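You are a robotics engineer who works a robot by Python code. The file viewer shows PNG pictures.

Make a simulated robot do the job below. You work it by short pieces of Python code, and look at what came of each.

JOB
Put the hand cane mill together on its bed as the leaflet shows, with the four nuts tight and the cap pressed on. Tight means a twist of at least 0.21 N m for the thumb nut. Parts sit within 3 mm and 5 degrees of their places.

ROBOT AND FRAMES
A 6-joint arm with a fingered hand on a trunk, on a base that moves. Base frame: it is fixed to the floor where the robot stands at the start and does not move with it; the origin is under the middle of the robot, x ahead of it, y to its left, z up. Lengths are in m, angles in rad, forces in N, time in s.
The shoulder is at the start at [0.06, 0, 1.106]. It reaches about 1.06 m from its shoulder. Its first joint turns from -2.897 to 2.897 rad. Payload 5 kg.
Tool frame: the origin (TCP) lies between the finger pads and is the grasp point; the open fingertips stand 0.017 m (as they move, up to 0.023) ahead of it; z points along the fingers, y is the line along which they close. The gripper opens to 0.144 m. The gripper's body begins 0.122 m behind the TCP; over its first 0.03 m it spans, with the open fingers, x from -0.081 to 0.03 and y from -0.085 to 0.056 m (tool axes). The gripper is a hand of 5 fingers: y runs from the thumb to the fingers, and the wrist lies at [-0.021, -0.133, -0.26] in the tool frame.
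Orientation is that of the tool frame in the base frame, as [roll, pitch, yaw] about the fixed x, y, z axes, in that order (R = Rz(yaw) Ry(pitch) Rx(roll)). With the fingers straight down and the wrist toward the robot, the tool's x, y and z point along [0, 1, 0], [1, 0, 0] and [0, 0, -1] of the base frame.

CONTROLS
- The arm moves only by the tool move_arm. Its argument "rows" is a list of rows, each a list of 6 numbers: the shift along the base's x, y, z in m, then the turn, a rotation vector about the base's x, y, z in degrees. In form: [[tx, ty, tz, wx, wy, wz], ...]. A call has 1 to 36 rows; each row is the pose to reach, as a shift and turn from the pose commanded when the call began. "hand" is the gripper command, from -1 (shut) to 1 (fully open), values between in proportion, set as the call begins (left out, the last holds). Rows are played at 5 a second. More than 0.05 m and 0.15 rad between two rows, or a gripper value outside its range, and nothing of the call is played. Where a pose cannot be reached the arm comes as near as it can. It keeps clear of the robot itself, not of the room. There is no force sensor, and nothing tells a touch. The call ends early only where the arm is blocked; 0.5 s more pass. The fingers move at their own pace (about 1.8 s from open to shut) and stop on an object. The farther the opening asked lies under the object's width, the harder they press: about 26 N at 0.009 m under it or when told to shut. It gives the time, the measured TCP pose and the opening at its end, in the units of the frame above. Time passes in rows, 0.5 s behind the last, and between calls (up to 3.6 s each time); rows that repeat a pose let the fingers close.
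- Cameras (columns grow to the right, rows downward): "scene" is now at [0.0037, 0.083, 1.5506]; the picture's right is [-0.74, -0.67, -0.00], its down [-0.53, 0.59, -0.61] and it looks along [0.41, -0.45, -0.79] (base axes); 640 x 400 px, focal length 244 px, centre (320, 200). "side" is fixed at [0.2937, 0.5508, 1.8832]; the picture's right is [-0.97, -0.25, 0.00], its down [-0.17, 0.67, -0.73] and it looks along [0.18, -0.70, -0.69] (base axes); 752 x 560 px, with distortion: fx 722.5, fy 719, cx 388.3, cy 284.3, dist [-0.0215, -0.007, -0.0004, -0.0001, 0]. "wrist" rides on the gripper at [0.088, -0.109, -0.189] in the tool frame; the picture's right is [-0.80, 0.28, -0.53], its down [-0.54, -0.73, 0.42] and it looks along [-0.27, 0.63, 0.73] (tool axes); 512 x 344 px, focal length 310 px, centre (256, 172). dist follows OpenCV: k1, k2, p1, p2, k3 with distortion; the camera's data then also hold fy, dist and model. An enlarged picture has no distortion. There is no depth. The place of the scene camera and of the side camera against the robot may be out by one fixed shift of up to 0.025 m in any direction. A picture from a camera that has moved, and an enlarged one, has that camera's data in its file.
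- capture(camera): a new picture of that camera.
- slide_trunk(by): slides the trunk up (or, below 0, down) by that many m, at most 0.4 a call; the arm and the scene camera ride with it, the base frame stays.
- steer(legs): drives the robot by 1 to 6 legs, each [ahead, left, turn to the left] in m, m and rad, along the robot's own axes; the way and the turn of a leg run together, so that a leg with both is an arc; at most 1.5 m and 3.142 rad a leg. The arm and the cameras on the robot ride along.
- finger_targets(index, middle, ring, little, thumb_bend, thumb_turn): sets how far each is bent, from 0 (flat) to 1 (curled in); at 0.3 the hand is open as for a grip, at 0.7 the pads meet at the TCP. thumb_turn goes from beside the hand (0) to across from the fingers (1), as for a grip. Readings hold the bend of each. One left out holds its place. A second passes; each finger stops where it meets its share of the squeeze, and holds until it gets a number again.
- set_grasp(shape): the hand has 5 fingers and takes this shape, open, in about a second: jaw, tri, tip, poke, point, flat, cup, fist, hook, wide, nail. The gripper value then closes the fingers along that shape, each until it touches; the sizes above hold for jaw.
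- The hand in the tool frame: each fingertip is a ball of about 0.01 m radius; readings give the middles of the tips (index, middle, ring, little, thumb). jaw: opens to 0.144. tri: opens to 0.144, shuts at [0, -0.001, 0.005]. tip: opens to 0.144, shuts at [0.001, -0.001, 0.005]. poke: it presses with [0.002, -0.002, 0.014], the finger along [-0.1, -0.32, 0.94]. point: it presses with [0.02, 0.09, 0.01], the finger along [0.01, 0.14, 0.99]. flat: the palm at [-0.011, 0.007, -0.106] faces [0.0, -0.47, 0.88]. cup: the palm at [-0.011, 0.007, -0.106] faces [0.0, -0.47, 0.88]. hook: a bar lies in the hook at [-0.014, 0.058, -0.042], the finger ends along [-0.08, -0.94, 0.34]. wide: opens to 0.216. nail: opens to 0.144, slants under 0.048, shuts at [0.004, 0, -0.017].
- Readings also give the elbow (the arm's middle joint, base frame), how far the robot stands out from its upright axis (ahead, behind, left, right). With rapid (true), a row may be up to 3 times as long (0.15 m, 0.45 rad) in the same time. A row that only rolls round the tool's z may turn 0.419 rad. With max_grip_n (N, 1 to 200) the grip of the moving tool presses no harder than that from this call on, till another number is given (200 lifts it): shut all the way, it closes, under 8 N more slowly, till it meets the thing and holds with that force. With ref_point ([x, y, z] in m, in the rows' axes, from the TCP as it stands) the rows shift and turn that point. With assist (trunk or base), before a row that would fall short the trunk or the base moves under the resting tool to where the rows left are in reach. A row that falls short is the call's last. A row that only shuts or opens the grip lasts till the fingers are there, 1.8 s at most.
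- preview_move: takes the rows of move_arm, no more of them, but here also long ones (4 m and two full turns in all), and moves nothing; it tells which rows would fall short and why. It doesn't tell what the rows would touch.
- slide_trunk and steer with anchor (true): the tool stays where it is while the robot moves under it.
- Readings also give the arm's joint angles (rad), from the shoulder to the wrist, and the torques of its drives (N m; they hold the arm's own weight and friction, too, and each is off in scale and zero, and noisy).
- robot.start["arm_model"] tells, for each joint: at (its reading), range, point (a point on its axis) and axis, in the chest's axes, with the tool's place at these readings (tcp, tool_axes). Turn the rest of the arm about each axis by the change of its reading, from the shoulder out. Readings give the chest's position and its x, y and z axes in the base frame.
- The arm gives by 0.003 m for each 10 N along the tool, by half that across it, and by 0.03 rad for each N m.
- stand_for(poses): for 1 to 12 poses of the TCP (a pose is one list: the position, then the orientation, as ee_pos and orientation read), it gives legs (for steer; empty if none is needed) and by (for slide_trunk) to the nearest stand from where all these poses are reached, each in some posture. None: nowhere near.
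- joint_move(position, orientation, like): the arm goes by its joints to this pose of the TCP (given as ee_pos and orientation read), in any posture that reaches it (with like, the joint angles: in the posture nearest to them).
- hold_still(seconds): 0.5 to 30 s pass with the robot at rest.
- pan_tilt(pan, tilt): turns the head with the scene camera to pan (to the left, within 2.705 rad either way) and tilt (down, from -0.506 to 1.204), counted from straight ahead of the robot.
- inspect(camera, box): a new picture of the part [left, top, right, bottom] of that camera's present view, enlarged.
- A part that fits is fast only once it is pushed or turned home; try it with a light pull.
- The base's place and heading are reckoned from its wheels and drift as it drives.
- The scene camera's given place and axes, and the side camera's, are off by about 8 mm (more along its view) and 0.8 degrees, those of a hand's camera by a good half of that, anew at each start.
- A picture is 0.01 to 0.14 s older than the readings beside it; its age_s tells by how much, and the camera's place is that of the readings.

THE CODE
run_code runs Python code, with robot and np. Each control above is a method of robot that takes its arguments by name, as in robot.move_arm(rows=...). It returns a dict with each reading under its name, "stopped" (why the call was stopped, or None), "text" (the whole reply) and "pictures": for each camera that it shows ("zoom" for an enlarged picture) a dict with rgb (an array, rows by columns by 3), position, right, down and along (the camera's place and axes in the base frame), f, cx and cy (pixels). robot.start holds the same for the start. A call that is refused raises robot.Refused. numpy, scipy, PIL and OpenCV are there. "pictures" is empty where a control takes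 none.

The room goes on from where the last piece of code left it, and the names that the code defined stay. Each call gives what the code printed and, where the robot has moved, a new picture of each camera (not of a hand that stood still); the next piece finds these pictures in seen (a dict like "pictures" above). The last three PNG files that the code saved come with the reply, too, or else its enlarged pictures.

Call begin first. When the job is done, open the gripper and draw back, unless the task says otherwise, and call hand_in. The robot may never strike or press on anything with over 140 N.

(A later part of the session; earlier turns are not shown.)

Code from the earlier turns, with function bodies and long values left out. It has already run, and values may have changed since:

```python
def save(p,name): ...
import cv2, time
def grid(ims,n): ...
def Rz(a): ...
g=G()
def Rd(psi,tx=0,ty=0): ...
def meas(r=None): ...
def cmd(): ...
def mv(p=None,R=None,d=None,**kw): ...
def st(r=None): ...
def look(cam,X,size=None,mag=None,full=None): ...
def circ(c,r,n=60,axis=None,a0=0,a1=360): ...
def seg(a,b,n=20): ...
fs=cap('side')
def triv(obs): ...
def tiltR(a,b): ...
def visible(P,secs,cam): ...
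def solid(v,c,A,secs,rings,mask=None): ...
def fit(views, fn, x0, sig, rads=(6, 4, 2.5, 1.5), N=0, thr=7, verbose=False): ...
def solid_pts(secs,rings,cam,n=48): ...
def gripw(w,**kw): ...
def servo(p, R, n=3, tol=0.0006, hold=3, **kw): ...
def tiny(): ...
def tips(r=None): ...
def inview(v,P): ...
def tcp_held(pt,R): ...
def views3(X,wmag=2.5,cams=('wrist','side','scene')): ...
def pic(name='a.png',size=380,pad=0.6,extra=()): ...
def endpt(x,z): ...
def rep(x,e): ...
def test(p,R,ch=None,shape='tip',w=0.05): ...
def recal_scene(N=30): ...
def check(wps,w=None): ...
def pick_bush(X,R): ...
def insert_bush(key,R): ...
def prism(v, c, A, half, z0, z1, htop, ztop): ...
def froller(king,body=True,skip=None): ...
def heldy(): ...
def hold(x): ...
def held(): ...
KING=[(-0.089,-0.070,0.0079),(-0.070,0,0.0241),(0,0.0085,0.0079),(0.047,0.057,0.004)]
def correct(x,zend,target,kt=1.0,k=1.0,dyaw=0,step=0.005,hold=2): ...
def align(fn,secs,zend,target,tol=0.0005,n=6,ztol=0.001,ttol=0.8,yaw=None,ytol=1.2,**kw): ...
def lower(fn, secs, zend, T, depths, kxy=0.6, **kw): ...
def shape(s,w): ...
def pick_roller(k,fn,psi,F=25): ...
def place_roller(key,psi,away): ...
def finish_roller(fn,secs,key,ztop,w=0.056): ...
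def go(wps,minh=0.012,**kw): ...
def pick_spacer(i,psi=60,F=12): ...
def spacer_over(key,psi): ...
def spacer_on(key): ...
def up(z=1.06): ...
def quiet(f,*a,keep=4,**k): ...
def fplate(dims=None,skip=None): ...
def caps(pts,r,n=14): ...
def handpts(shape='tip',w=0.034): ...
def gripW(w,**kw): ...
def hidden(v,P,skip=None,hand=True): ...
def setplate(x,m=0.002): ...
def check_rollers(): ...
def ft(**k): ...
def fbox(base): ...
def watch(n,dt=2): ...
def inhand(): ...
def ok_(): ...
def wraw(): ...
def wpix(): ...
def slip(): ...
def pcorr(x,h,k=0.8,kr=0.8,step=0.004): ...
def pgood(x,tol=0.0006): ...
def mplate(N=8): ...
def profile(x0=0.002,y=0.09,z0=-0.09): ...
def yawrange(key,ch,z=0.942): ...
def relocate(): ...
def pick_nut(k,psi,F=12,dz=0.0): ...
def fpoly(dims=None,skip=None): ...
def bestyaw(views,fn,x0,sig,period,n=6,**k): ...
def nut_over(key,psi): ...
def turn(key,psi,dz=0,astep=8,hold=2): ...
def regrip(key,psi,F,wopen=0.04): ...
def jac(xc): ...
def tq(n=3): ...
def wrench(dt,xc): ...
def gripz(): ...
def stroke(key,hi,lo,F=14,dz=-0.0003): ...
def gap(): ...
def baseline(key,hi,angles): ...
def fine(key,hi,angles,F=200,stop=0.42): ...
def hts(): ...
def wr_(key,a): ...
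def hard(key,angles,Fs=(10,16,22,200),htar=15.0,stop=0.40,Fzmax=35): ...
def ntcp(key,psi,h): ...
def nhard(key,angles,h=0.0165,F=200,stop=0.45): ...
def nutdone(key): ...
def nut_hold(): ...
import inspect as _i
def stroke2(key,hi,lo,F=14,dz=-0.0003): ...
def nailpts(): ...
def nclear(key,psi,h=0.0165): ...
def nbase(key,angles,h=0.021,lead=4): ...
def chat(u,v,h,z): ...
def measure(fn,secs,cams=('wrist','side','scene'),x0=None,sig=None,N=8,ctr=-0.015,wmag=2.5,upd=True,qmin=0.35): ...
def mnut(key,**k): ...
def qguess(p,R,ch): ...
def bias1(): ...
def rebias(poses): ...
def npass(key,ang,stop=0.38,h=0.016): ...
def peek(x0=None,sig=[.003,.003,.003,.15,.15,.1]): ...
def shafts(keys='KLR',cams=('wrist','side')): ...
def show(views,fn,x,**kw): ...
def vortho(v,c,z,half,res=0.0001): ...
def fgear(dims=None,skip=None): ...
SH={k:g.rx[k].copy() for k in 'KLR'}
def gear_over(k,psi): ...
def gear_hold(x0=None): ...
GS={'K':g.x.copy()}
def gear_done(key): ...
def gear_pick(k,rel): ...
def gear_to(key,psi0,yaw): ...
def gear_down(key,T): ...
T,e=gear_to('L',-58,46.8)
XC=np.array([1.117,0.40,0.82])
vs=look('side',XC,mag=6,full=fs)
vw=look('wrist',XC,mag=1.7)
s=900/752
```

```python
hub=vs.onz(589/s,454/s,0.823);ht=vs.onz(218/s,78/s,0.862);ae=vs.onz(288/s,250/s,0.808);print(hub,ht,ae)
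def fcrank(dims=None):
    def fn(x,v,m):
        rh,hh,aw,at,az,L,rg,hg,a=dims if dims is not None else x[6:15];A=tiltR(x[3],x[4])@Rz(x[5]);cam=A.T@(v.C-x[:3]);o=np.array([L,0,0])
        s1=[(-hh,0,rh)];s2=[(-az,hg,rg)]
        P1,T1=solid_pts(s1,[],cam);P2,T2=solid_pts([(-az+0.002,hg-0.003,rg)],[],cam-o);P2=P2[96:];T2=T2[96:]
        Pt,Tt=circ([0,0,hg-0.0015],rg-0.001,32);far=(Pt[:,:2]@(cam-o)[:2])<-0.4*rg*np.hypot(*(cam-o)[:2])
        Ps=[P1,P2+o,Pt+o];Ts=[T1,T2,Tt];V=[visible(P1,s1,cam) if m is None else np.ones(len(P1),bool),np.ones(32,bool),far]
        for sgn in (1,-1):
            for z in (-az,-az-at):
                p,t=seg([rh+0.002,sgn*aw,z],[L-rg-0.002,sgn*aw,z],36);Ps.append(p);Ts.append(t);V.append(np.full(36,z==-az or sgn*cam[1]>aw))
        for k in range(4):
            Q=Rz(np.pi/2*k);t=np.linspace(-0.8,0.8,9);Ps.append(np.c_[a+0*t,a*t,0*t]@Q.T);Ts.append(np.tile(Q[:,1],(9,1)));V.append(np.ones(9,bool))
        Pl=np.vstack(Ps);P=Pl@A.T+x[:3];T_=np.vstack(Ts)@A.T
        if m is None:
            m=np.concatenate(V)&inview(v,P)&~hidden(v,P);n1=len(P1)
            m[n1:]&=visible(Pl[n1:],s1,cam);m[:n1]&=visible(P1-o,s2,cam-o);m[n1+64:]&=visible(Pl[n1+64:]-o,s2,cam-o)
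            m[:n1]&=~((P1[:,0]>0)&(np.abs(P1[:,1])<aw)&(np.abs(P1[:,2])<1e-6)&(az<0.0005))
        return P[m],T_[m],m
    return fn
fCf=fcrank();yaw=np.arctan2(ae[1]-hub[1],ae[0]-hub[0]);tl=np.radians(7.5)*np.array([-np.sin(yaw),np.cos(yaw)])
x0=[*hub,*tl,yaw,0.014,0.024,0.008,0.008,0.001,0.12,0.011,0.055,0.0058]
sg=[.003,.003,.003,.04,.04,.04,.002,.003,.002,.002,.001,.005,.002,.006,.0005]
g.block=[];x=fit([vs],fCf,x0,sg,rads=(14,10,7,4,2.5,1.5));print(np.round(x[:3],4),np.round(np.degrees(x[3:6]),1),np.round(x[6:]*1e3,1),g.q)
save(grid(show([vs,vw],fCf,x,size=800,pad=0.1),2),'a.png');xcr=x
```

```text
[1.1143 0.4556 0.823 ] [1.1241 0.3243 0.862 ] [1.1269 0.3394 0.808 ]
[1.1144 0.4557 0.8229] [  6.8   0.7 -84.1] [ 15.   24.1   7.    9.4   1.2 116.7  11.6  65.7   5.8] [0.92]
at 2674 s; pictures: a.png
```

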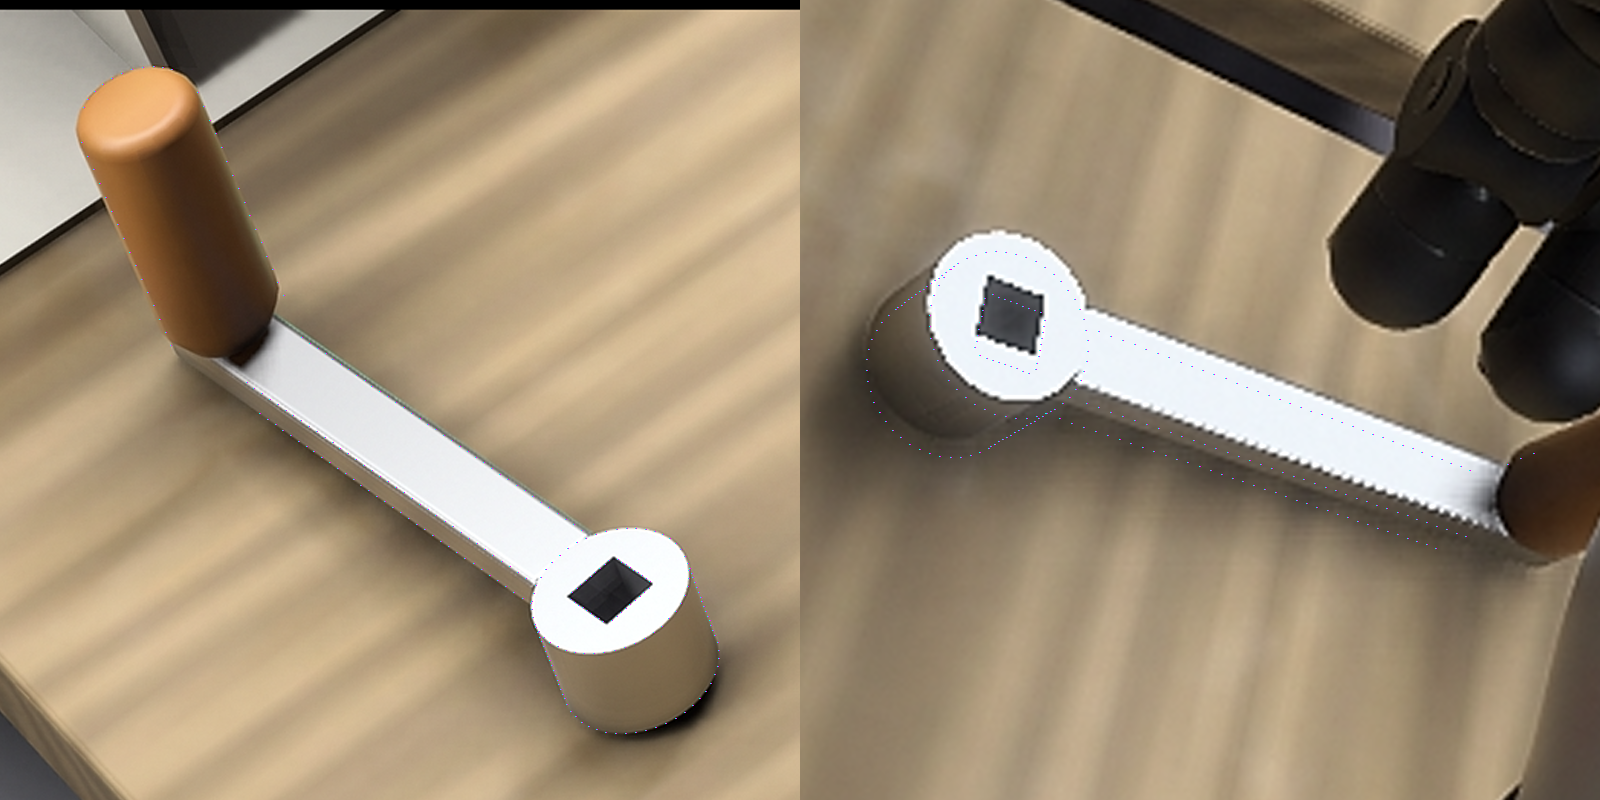

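```python
VW=[vw]
for p,psi in (([1.115,0.43,0.93],10),([1.12,0.42,0.93],-25),([1.115,0.455,0.915],6)):
    go([(p,Rd(psi))],hold=3);VW.append(look('wrist',[1.118,0.425,0.82],mag=2.3))
x0=xcr.copy();x0[:3]+=[0.002,0.002,0.0023]
x=fit([vs]+VW,fCf,x0,[.003,.003,.003,.04,.04,.04,.001,.002,.001,.001,.001,.003,.001,.004,.0003],N=14,rads=(8,5,3,2));print(np.round(x[:3],4),np.round(np.degrees(x[3:6]),1),np.round(x[6:]*1e3,1),g.q)
for v in [vs]+VW:
    y=fit([v],fCf,[*x[:2],0.8252,*x[3:]],[.004,.004,0,.04,.04,.04,.001,.002,.001,.001,.001,.003,.001,.004,.0003],N=14,rads=(8,5,3,2));print(v.cam,np.round(y[:3],4),np.round(np.degrees(y[3:6]),1),np.round(y[6:]*1e3,1),g.q)
save(grid(show(VW[1:],fCf,y,size=600,pad=0.1),3),'a.png')
for psi in (80,90,100): print(psi,test([0.6,0.222,0.961],psi,shape='tri',w=0.04),test([0.6,0.222,1.03],psi,shape='tri',w=0.04)[0])
print(test([1.117,0.457,0.823],6,shape='tri',w=0.046))
```

```text
[1.1154 0.4583 0.8266] [  6.7   0.6 -84.1] [ 14.9  24.1   7.   -0.    1.3 116.6  11.5  65.2   5.8] [0.92, 0.76, 0.89, 0.75, 0.11]
side [1.1151 0.4573 0.8252] [  6.8   0.7 -84.1] [ 15.   24.1   7.   -0.    1.1 116.2  11.6  65.8   5.8] [0.91]
wrist [1.1165 0.4572 0.8252] [  6.4   0.1 -84.3] [ 15.1  24.3   7.1   0.    1.5 117.3  11.4  65.2   5.7] [0.92]
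wrist [1.116  0.4583 0.8252] [  6.9   0.5 -84.3] [ 15.   24.2   7.1   0.    1.4 116.6  11.5  65.2   5.8] [0.89]
wrist [1.1155 0.4583 0.8252] [  6.7   0.6 -84.2] [ 14.9  24.3   7.1   0.    1.7 116.6  11.5  65.2   5.8] [0.8]
wrist [1.1155 0.4567 0.8252] [  6.4   0.3 -84.4] [ 15.   24.3   7.1   0.    1.4 116.6  11.5  65.2   5.8] [0.83]
80 (array([-0.58,  0.03,  0.  ,  2.43, -1.35,  0.48,  1.65]), np.float64(0.0), 'arm-leaf 0.225', 'hand 0.002 lug1') [-0.58 -0.12  0.    2.38 -1.03  0.61  1.22]
90 (array([-0.52,  0.01,  0.  ,  2.46, -1.38,  0.32,  1.57]), np.float64(0.0), 'arm-leaf 0.210', 'hand 0.004 gearK') [-0.52 -0.15  0.    2.4  -0.88  0.45  0.98]
100 (array([-0.45,  0.  ,  0.  ,  2.47, -1.33,  0.15,  1.41]), np.float64(0.0), 'arm-leaf 0.195', 'hand 0.003 lug2') [-0.45 -0.16  0.    2.41 -0.54  0.32  0.53]
(array([ 0.27,  1.04,  0.  ,  1.21, -1.11,  0.92,  1.48]), np.float64(0.0), 'arm-leaf 0.076', 'hand 0.124 leaf')
at 2679 s; pictures: scene, wrist, side, a.png
```

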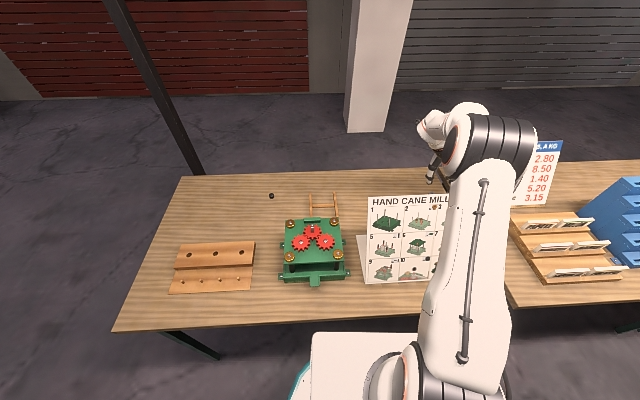

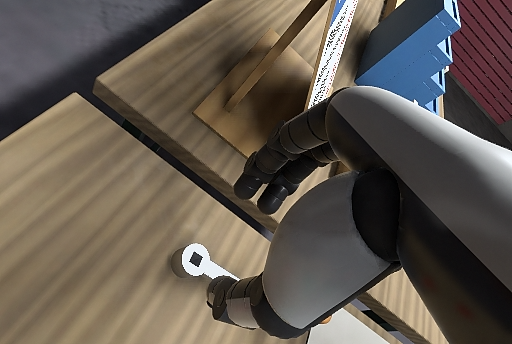

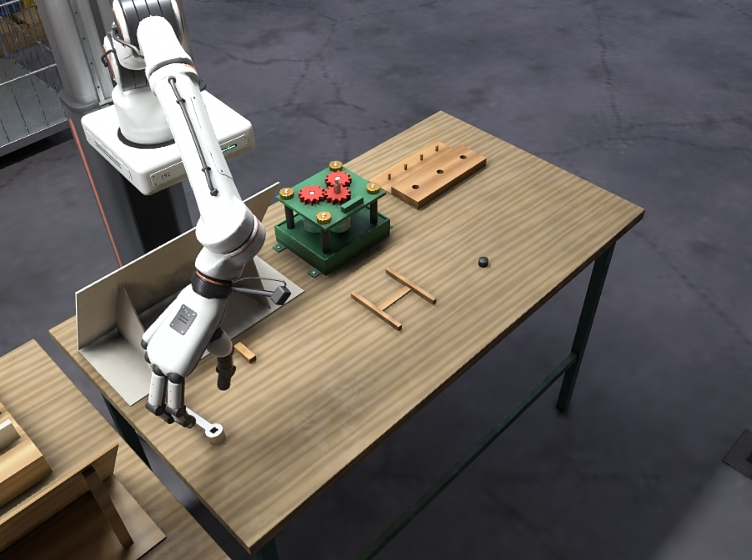

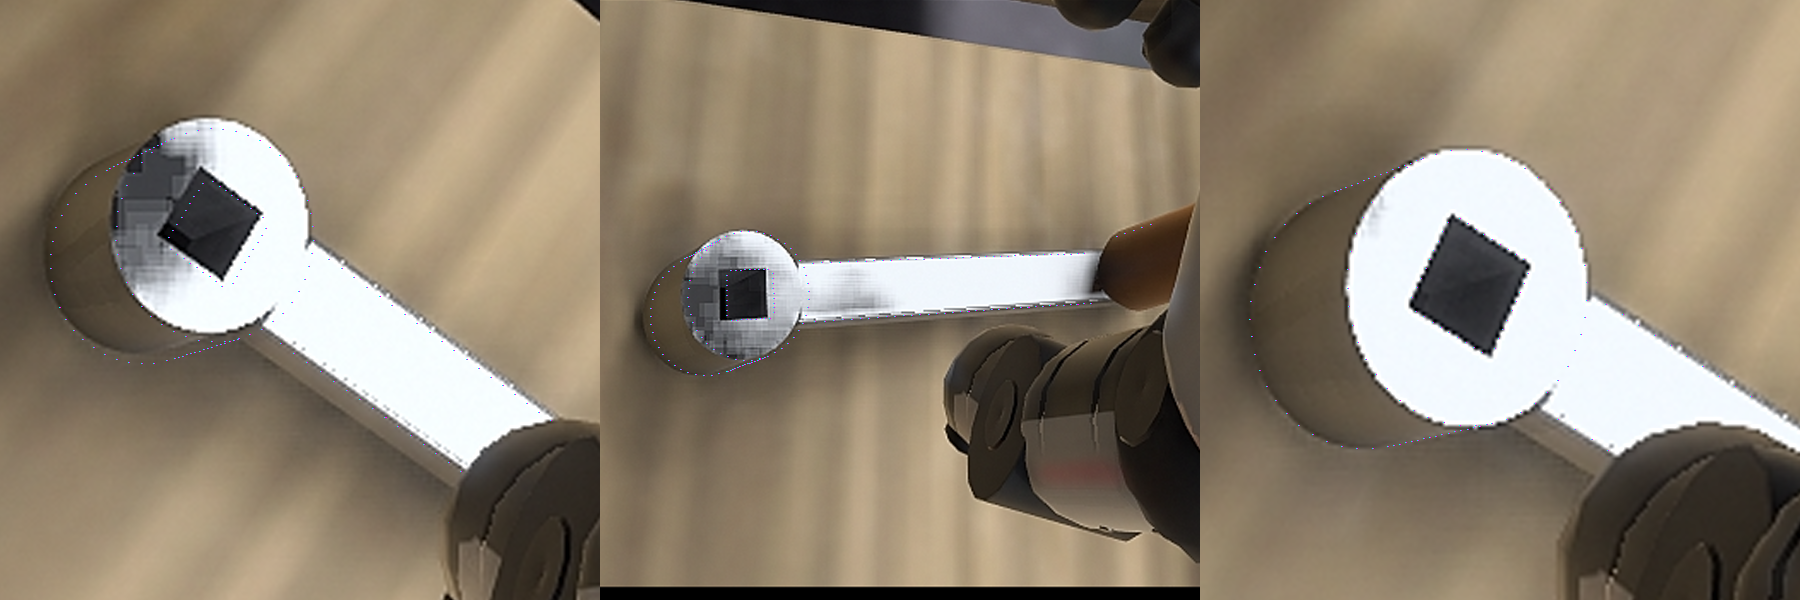

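```python
CD=(0.015,0.024,0.0071,0.0094,0.0012,0.1165,0.0115,0.0653,0.0058);fC=fcrank(CD);HUB=[(-0.024,0,0.015)]
xc0=np.array([1.1158,0.4576,0.8252,np.radians(6.7),np.radians(0.6),np.radians(-84.2)]);A=tiltR(*xc0[3:5]);R=A@Rd(5.8)
def crank_hold(x0=None,side=False):
    x0=held() if x0 is None else x0
    vv=[look('wrist',x0[:3],mag=2.8)];x=fit(vv,fC,x0,[.002,.002,.002,.05,.05,.05],N=10,rads=(6,4,2.5,1.5));hold(x);g.vv=vv;g.fn=fC;g.x=x
    s=''
    if side:
        v=look('side',x[:3]+tiltR(x[3],x[4])@Rz(x[5])@[0.06,0,0.015],mag=6,full=fs);y=fit([v],fC,x,[.003,.003,.003,.06,.06,.05],N=12,rads=(8,5,3,2));g.vv.append(v);s='side %s %s'%(np.round(np.degrees(y[3:]),1),g.q)
    print('in hand',np.round(g.hp*1e3,1),'tilt',np.round(np.degrees(x[3:]),1),'rel tilt',np.round(np.degrees(g.hA[:2,2]),1),s,'w',g.last['width']);return x
gripw(0.05,hold=3);g.off[:]=0
pg=xc0[:3]-0.0025*A[:,2]+R@[0.0005,-0.001,0]
go([(pg+0.045*A[:,2],R)],step=0.012,hold=2);servo(pg+0.022*A[:,2],R,n=2,step=0.008)
v=look('wrist',xc0[:3],mag=2.8);x=fit([v],fC,xc0,[.003,.003,0,.01,.01,.02],N=10);print((x-xc0)[:3]*1e3,g.q)
pg[:2]+=0.5*(x-xc0)[:2]
print(servo(pg,R,n=2,step=0.005,tol=0.0008));print(np.round((tips()-xc0[:3])[[0,1,4]]*1e3,1).tolist())
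tq0=tq(4)
mv(hand=-1,max_grip_n=200,hold=8);print(np.round(np.array(g.last['fingertips'])[[0,1,4]]*1e3,1).tolist());crank_hold(x,side=True)
mv(d=[0,0,0.012],step=0.002,hold=2);crank_hold(side=True);g.last=robot.hold_still(seconds=3);crank_hold(side=True);print(held()[2]-xc0[2]);pic(size=600,pad=0.2)
```

```text
[-0.3062  0.8054  0.    ] [0.87]
[-0.0007  0.0002 -0.    ]
[[32.6, 16.3, -7.1], [35.4, -7.9, -10.4], [-36.8, -2.6, -6.2]]
[[11.5, 16.2, 4.7], [-12.4, 18.3, 5.6], [-0.4, -23.9, 3.7]]
in hand [-0.8 -1.  -2.7] tilt [  6.8   0.7 -83.8] rel tilt [-0.3  0.1] side [  7.    0.6 -83.3] [0.78] w 0.0209
in hand [-2.2 -2.1 -2.6] tilt [ 12.3   2.2 -83.9] rel tilt [-5.7  1. ] side [ 12.6   2.1 -83.9] [0.72] w 0.0205
in hand [-2.1 -2.1 -2.5] tilt [ 12.4   1.9 -83.9] rel tilt [-5.9  0.7] side [ 12.5   1.9 -83.9] [0.71] w 0.0198
0.012522506633830477
at 2698 s; pictures: scene, wrist, side, a.png
```

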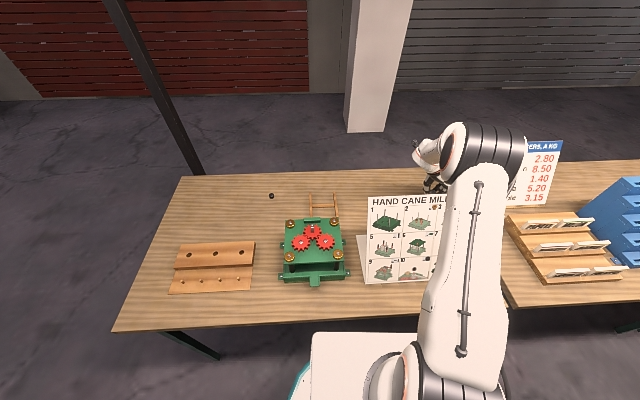

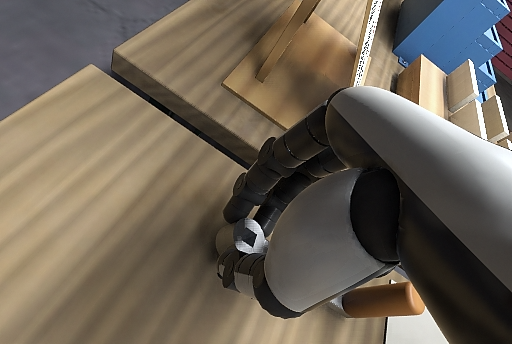

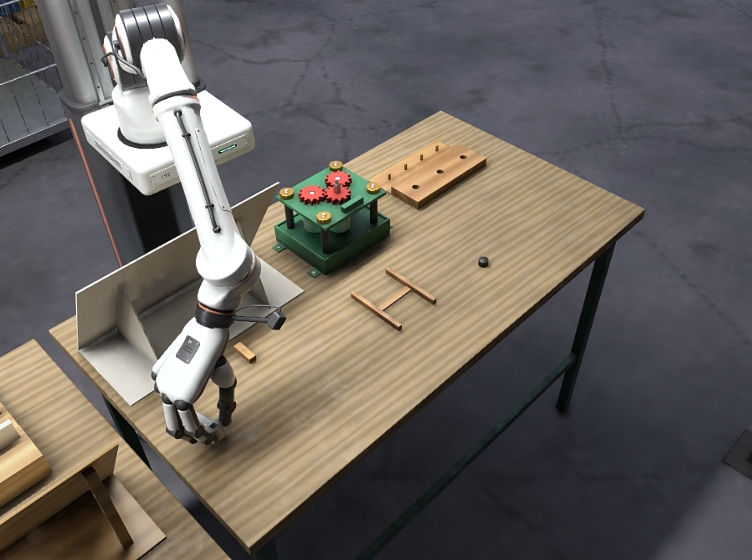

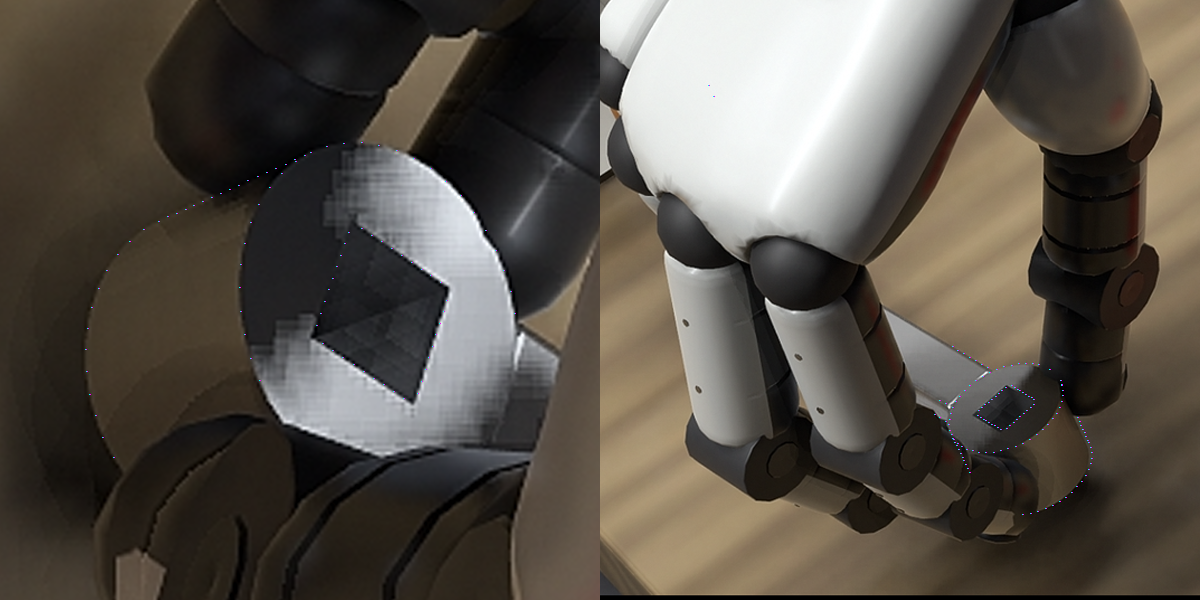

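```python
print(np.round(np.array(g.last['fingertips'])[[0,1,4]]*1e3,1).tolist(),np.round(wrench(tq(4)-tq0,meas()[0]),2))
for i in range(2):
    mv(d=[0,0,0.005],step=0.002,hold=2);x=crank_hold();print(np.round(np.array(g.last['fingertips'])[[0,1,4]]*1e3,1).tolist(),'end z %.4f'%(x[:3]+tiltR(x[3],x[4])@Rz(x[5])@[0.124,0,-0.0106])[2],np.round(wrench(tq(4)-tq0,meas()[0]),2))
tiny()
```

```text
[[13.2, 16.8, 5.5], [-12.8, 17.8, 5.6], [0.2, -22.6, 3.4]] [ 0.45  0.1   1.   -0.    0.    0.06]
in hand [-2.3  0.1 -1.5] tilt [ 14.1   2.4 -83.6] rel tilt [-7.5  1. ]  w 0.0198
[[13.2, 16.8, 5.5], [-12.8, 17.8, 5.6], [0.2, -22.6, 3.4]] end z 0.8005 [ 0.13 -0.11  1.29  0.    0.01  0.13]
in hand [-1.6 -0.9 -0.8] tilt [ 14.1   2.4 -84.1] rel tilt [-7.4  0.9]  w 0.0194
[[12.0, 16.0, 5.5], [-12.1, 18.4, 4.4], [0.2, -22.6, 3.4]] end z 0.8055 [ 0.43  0.13  1.29 -0.   -0.    0.13]
at 2704 s; pictures: scene, wrist, side, t.png
```

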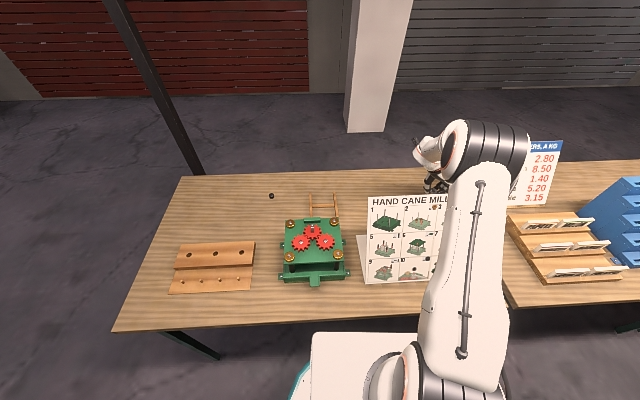

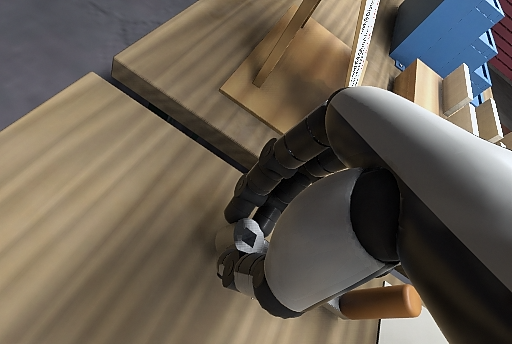

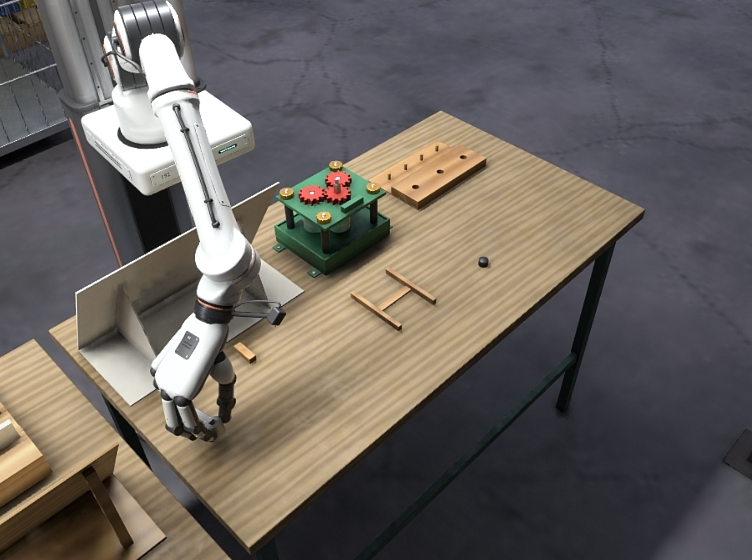

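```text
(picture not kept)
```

```python
x=g.x;correct(x,0,x[:3],kt=1,k=0);crank_hold()
for i in range(3):
    g.last=robot.hold_still(seconds=5);crank_hold()
st();pic(size=600,pad=0.2)
```

```text
in hand [-1.1 -0.9 -2. ] tilt [  1.6  -0.4 -82.9] rel tilt [-8.8  0.6]  w 0.0197
in hand [-0.7 -1.1 -2. ] tilt [  1.3  -0.7 -83.5] rel tilt [-8.5  0.3]  w 0.0197
in hand [-0.6 -1.  -2. ] tilt [  0.6  -0.5 -84.1] rel tilt [-7.8  0.5]  w 0.0189
in hand [-0.6 -0.9 -1.9] tilt [  0.7  -0.3 -84.1] rel tilt [-7.9  0.7]  w 0.0189
t2722 p [1.114  0.4595 0.8458] psi 5.7 err mm [ 0.6 -0.1 -0. ] deg [ 0.24 -0.09 -0.22] w 0.0189 q [ 0.23  1.09  0.    1.04 -1.13  1.17  1.26] chest z 1.1643
at 2722 s; pictures: scene, wrist, side, a.png
```

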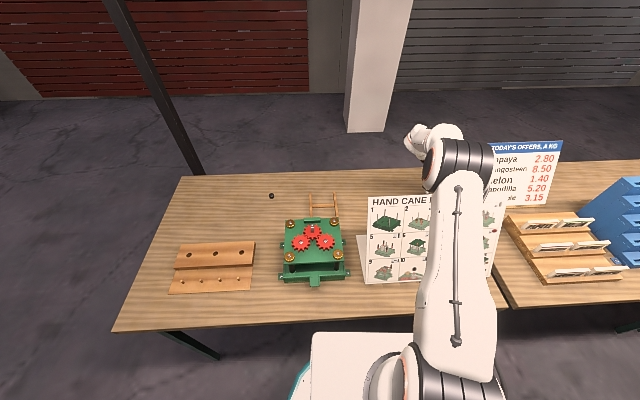

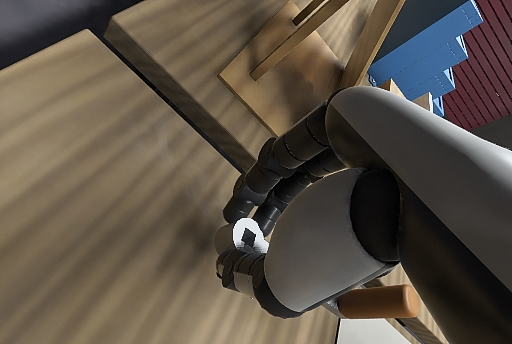

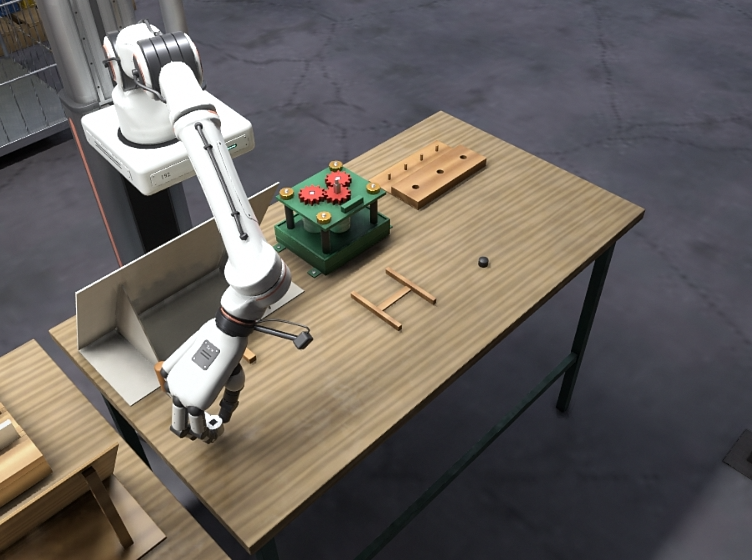

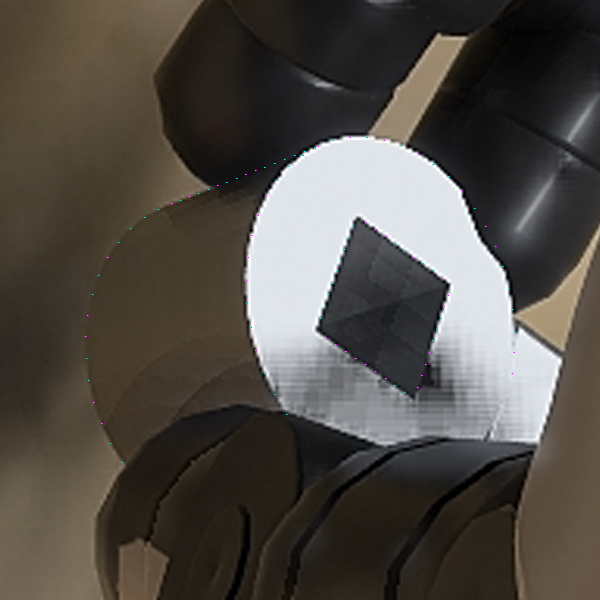

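```python
R0=cmd()[1];y0=np.degrees(g.x[5]);Rc=lambda y:Rz(np.radians(y-y0))@R0
wps=[([1.09,0.485,0.865],Rc(-80)),([0.92,0.50,0.865],Rc(-55)),([0.78,0.47,0.875],Rc(-10))]
print(check([(np.array(p),R) for p,R in wps]))
go(wps,step=0.012,astep=3,hold=2);crank_hold(side=True)
wps=[([0.70,0.43,0.98],Rc(-3)),([0.62,0.36,1.02],Rc(-1))]
go(wps,step=0.012,astep=3,hold=2);crank_hold(side=True);st();pic(size=600,pad=0.2)
```

```text
(np.float64(0.061867902580569865), (np.float64(0.06334348540289027), 'leaf'), np.float64(8.530793295220746e-09), array([-0.0718,  0.6556,  0.    ,  1.7723, -1.1563,  0.2159,  1.2656]))
in hand [-4.4 -1.5 -2.6] tilt [ 0.1  1.2 -9.7] rel tilt [-8.6  0.6] side [  1.    2.9 -10.5] [0.64] w 0.0191
in hand [-2.1 -1.  -0.9] tilt [ 0.3  2.1 -0.8] rel tilt [-9.9  0.6] side [-1.2  3.  -1.6] [0.78] w 0.0189
t2734 p [0.6222 0.3608 1.0199] psi 88.8 err mm [ 2.2  0.8 -0.1] deg [-0.17 -0.34 -0.26] w 0.0189 q [-0.42  0.22  0.    2.02 -0.98  0.52  0.88] chest z 1.1641
at 2734 s; pictures: scene, wrist, side, a.png
```

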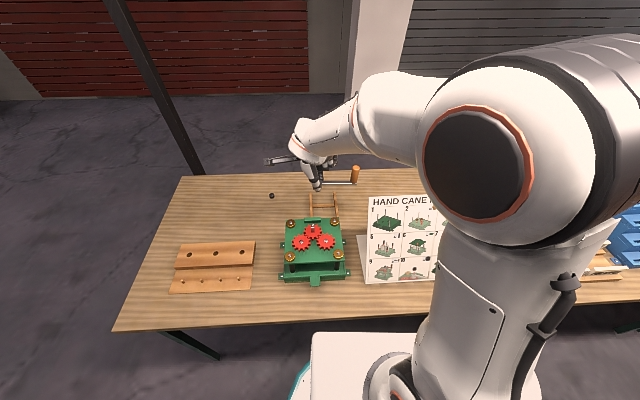

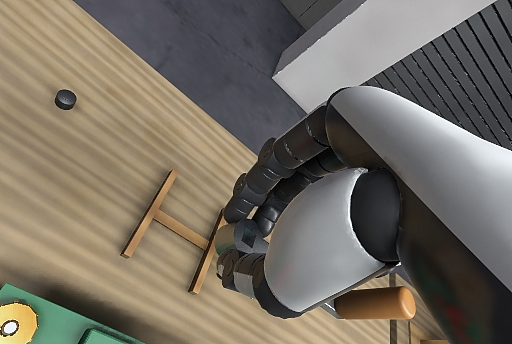

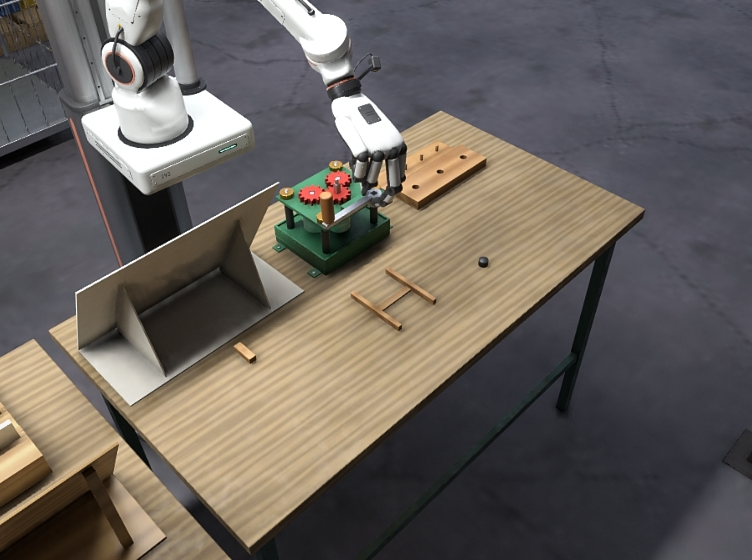

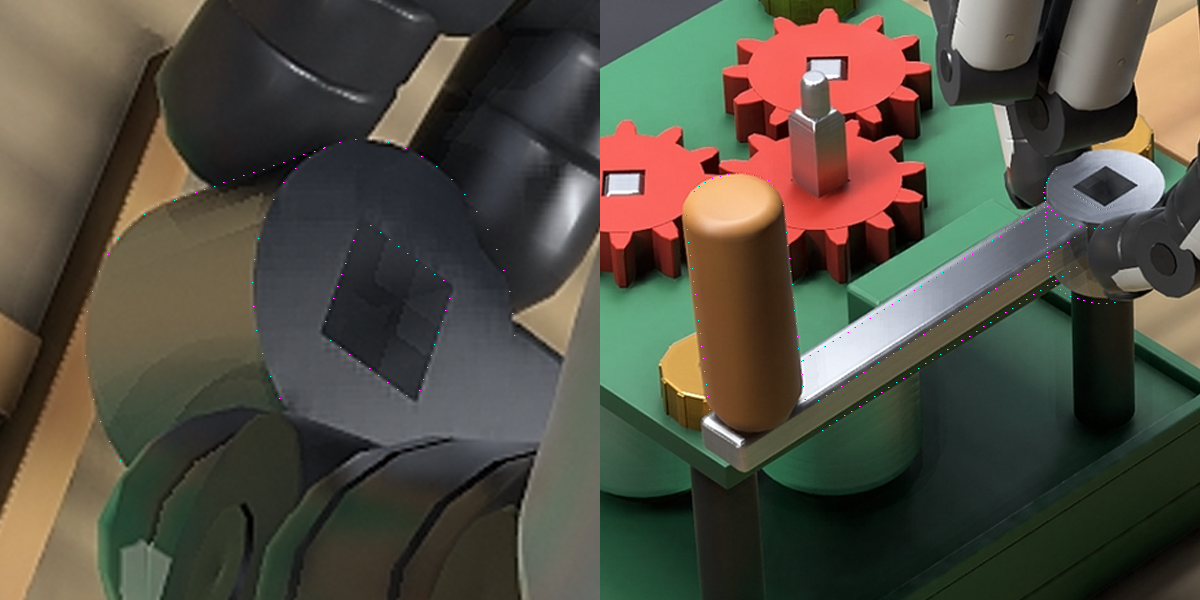

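```python
def fKtop(x,v,m):
    A=tiltR(x[3],x[4])@Rz(x[5]);P2,T2,vis=prism(v,x[:3],A,0.0055,0.024,0.042,0,0);secs=KING[-1:];P,T_=solid_pts(secs,[],A.T@(v.C-x[:3]))
    P2=np.vstack([P@A.T+x[:3],P2]);T2=np.vstack([T_@A.T,T2])
    if m is None: m=np.r_[visible(P,secs+[(0.0085,0.045,0.006)],A.T@(v.C-x[:3])),vis]&inview(v,P2)&~hidden(v,P2)
    return P2[m],T2[m],m
print(KING)
xk=measure(fKtop,[(0.0085,0.06,0.008)],x0=SH['K'],upd=False,cams=('side','scene'),ctr=0.04,N=4,sig=[.001,.001,.0003,.004,.004,.1]);print(np.round(xk[:3],4),np.degrees(xk[3:]),g.q,np.degrees(g.sd[5]))
imk=show(g.vv,fKtop,xk,size=450)
TK=np.array([*(0.5*(xk[:2]+GS['K'][:2])),0.976]);print(TK)
R=cmd()[1];kwc=dict(ctr=-0.008,wmag=2.5,N=10,cams=('wrist','side','scene'))
go([([0.605,0.26,1.025],R),(tcp_held(TK+[0,0,0.024+0.014],R),R)],step=0.01,hold=3,minh=0.003)
x=measure(fC,HUB,**kwc);rep(x,endpt(x,-0.024)-TK);print(g.lqs,np.degrees(x[5]));pic(size=450,pad=0.15,extra=imk[:1])
```

```text
[(-0.089, -0.07, 0.0079), (-0.07, 0, 0.0241), (0, 0.0085, 0.0079), (0.047, 0.057, 0.004)]
[0.5984 0.2208 0.9175] [ -2.428    1.9285 -89.8971] [0.81, 0.55] 0.8557333494389934
[0.5988 0.2215 0.976 ]
err mm [ 0.46  0.76 14.31] tilt [2.  2.7] ['wr', 'si', 'sc'] [0.6, 0.53, 0.68] w 0.0189
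[(0.84, 2219, array([ 0.2,  0.2, -0.9, -4. ,  0.4, -2.9])), (0.78, 1014, array([-1.8, -0.1, -0.9, -1.6,  0.7, -1.1]))] -1.0829690970582762
at 2738 s; pictures: scene, wrist, side, a.png
```

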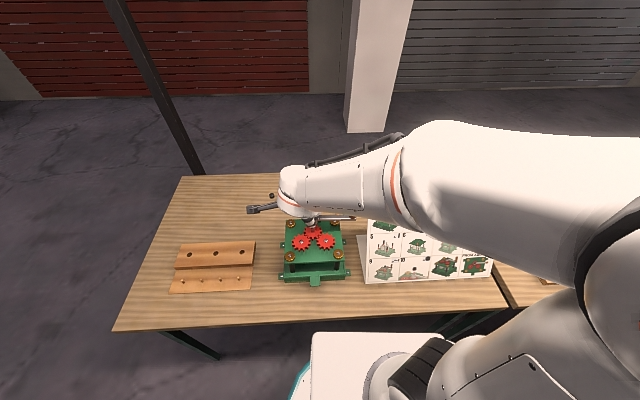

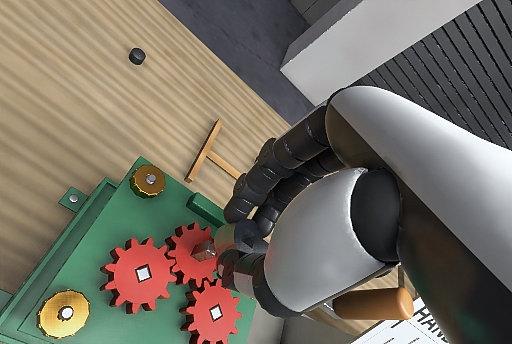

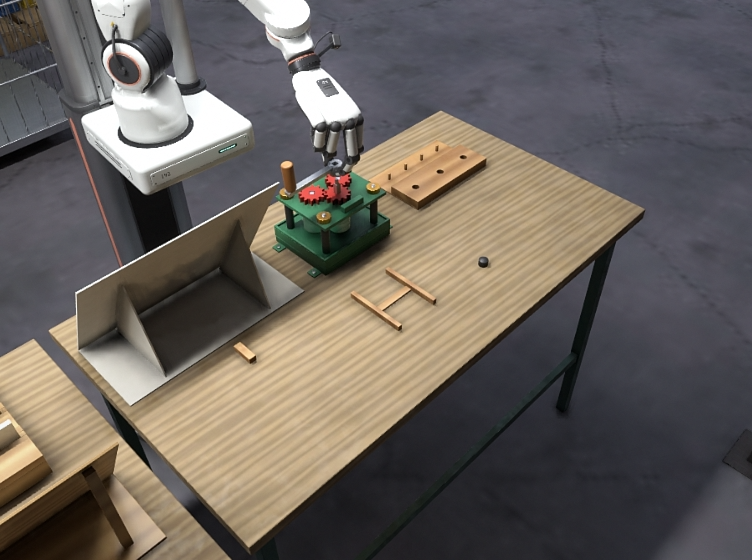

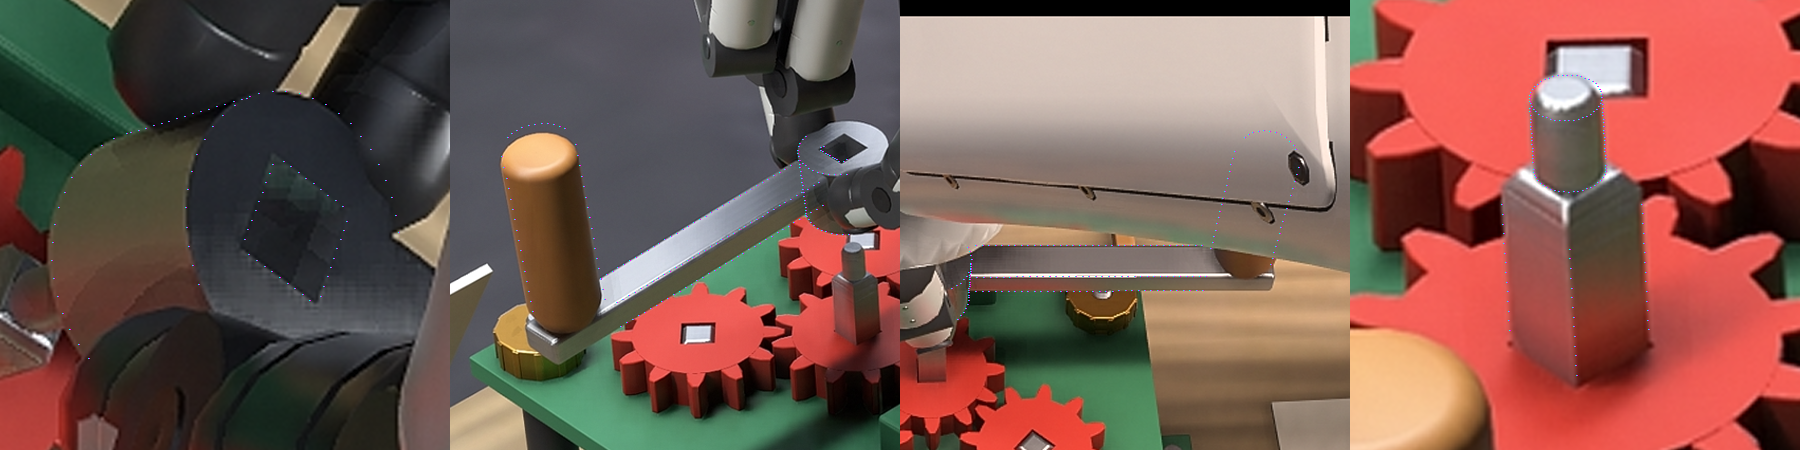

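```python
vv=g.vv
vk=views3(np.array([0.6,0.222,0.96]),2.5,('side',))
xk=fit(vk,fKtop,SH['K'],[.001,.001,0,0,0,.1],N=4,rads=(4,2.5,1.5));print(np.round(xk[:3],4),np.degrees(xk[5]),g.q)
TK=np.array([0.5997,0.2223,0.976])
res=[]
for dt in (0,0.02,0.04):
    for dr in (0,-0.03):
        x0=x.copy();x0[4]+=dt;x0[3]+=dr;y=fit(vv,fC,x0,[.002]*3+[.04]*2+[.05],rads=(8,5,3,2,1.5));res.append((np.mean(g.q),y));print(np.round((endpt(y,-0.024)-TK)*1e3,2),np.round(np.degrees(y[3:]),1),g.q)
g.x=max(res,key=lambda t:t[0])[1];hold(g.x);pic(size=620,pad=0.1)
```

```text
[0.5997 0.2223 0.9167] -90.28699821429115 [0.75]
[-0.44 -0.04 14.3 ] [ 2.   2.7 -1.1] [0.61, 0.52, 0.69]
[-0.57 -0.43 14.23] [ 1.   2.7 -1. ] [0.75, 0.53, 0.69]
[-0.44 -0.04 14.31] [ 2.   2.7 -1.1] [0.61, 0.53, 0.68]
[-0.44 -0.04 14.31] [ 2.   2.7 -1.1] [0.61, 0.52, 0.69]
[-0.44 -0.03 14.31] [ 2.   2.7 -1.1] [0.61, 0.52, 0.69]
[-0.44 -0.04 14.31] [ 2.   2.7 -1.1] [0.61, 0.52, 0.68]
at 2738 s; pictures: a.png
```

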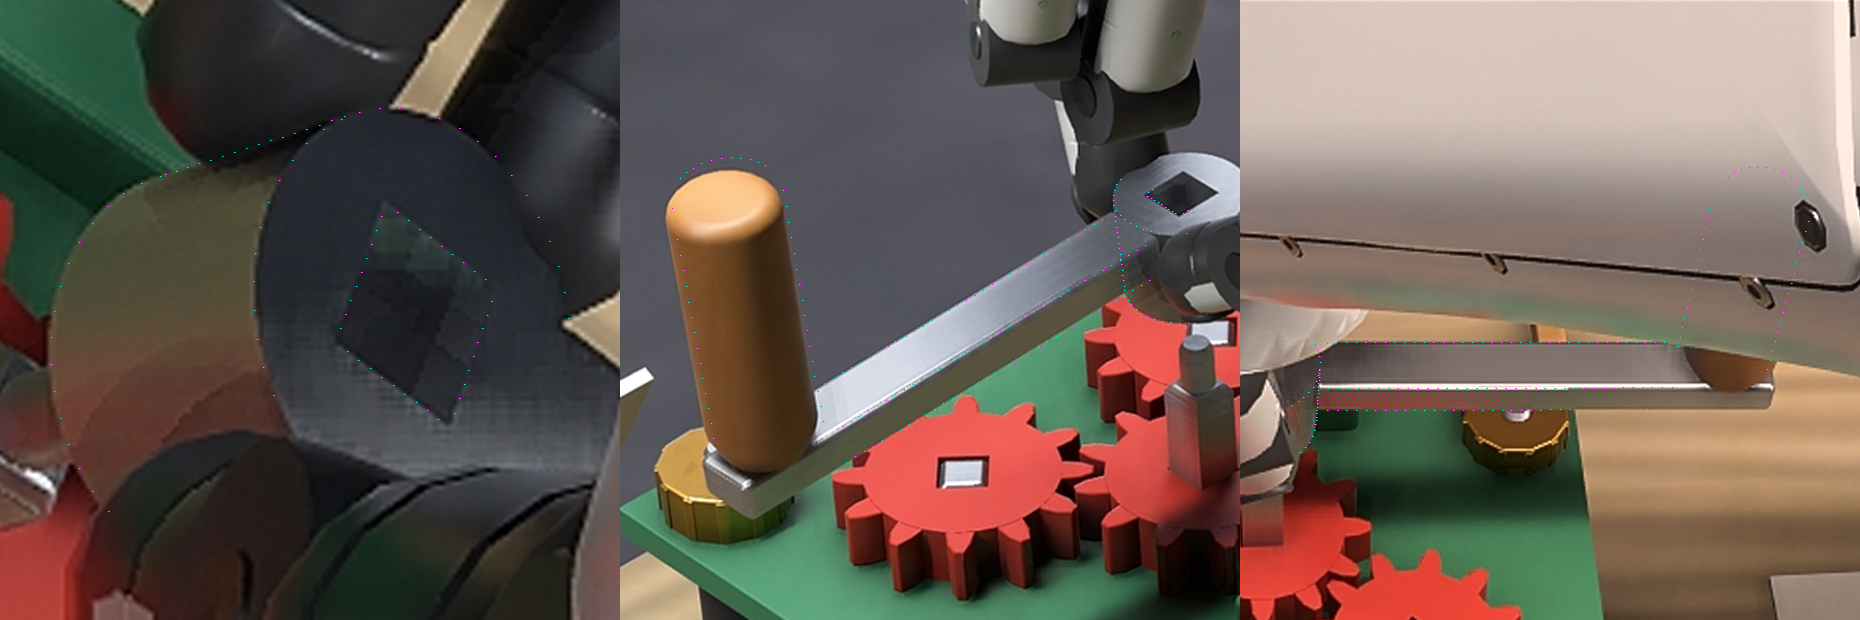

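```python
y=fit(vv,fCf,[*g.x,0.015,0.024,0.0071,0.0094,0.0012,0.1195,0.0115,0.064,0.0058],[.002]*3+[.04]*2+[.05]+[0,0,0,.0005,.0005,.003,.0005,.003,0],rads=(8,5,3,2,1.5));print(np.round((endpt(y,-0.024)-TK)*1e3,2),np.round(np.degrees(y[3:6]),1),np.round(y[6:]*1e3,1),g.q)
CD=tuple(y[6:]);fC=fcrank(CD);g.fn=fC;g.x=y[:6];hold(g.x);pic(size=620,pad=0.1)
z=fit([vs],fC,xc0,[.003,.003,0,.04,.04,.04],N=8);print('table check',z[:3],np.degrees(z[3:]),g.q)
```

```text
[-0.8  -0.85 14.12] [-0.1  3.3 -0.9] [ 15.   24.    7.1   9.    0.6 118.3  11.8  64.9   5.8] [0.79, 0.87, 0.69]
table check [1.1151 0.4573 0.8252] [  7.7181   0.3571 -84.3416] [0.9]
at 2738 s; pictures: a.png
```

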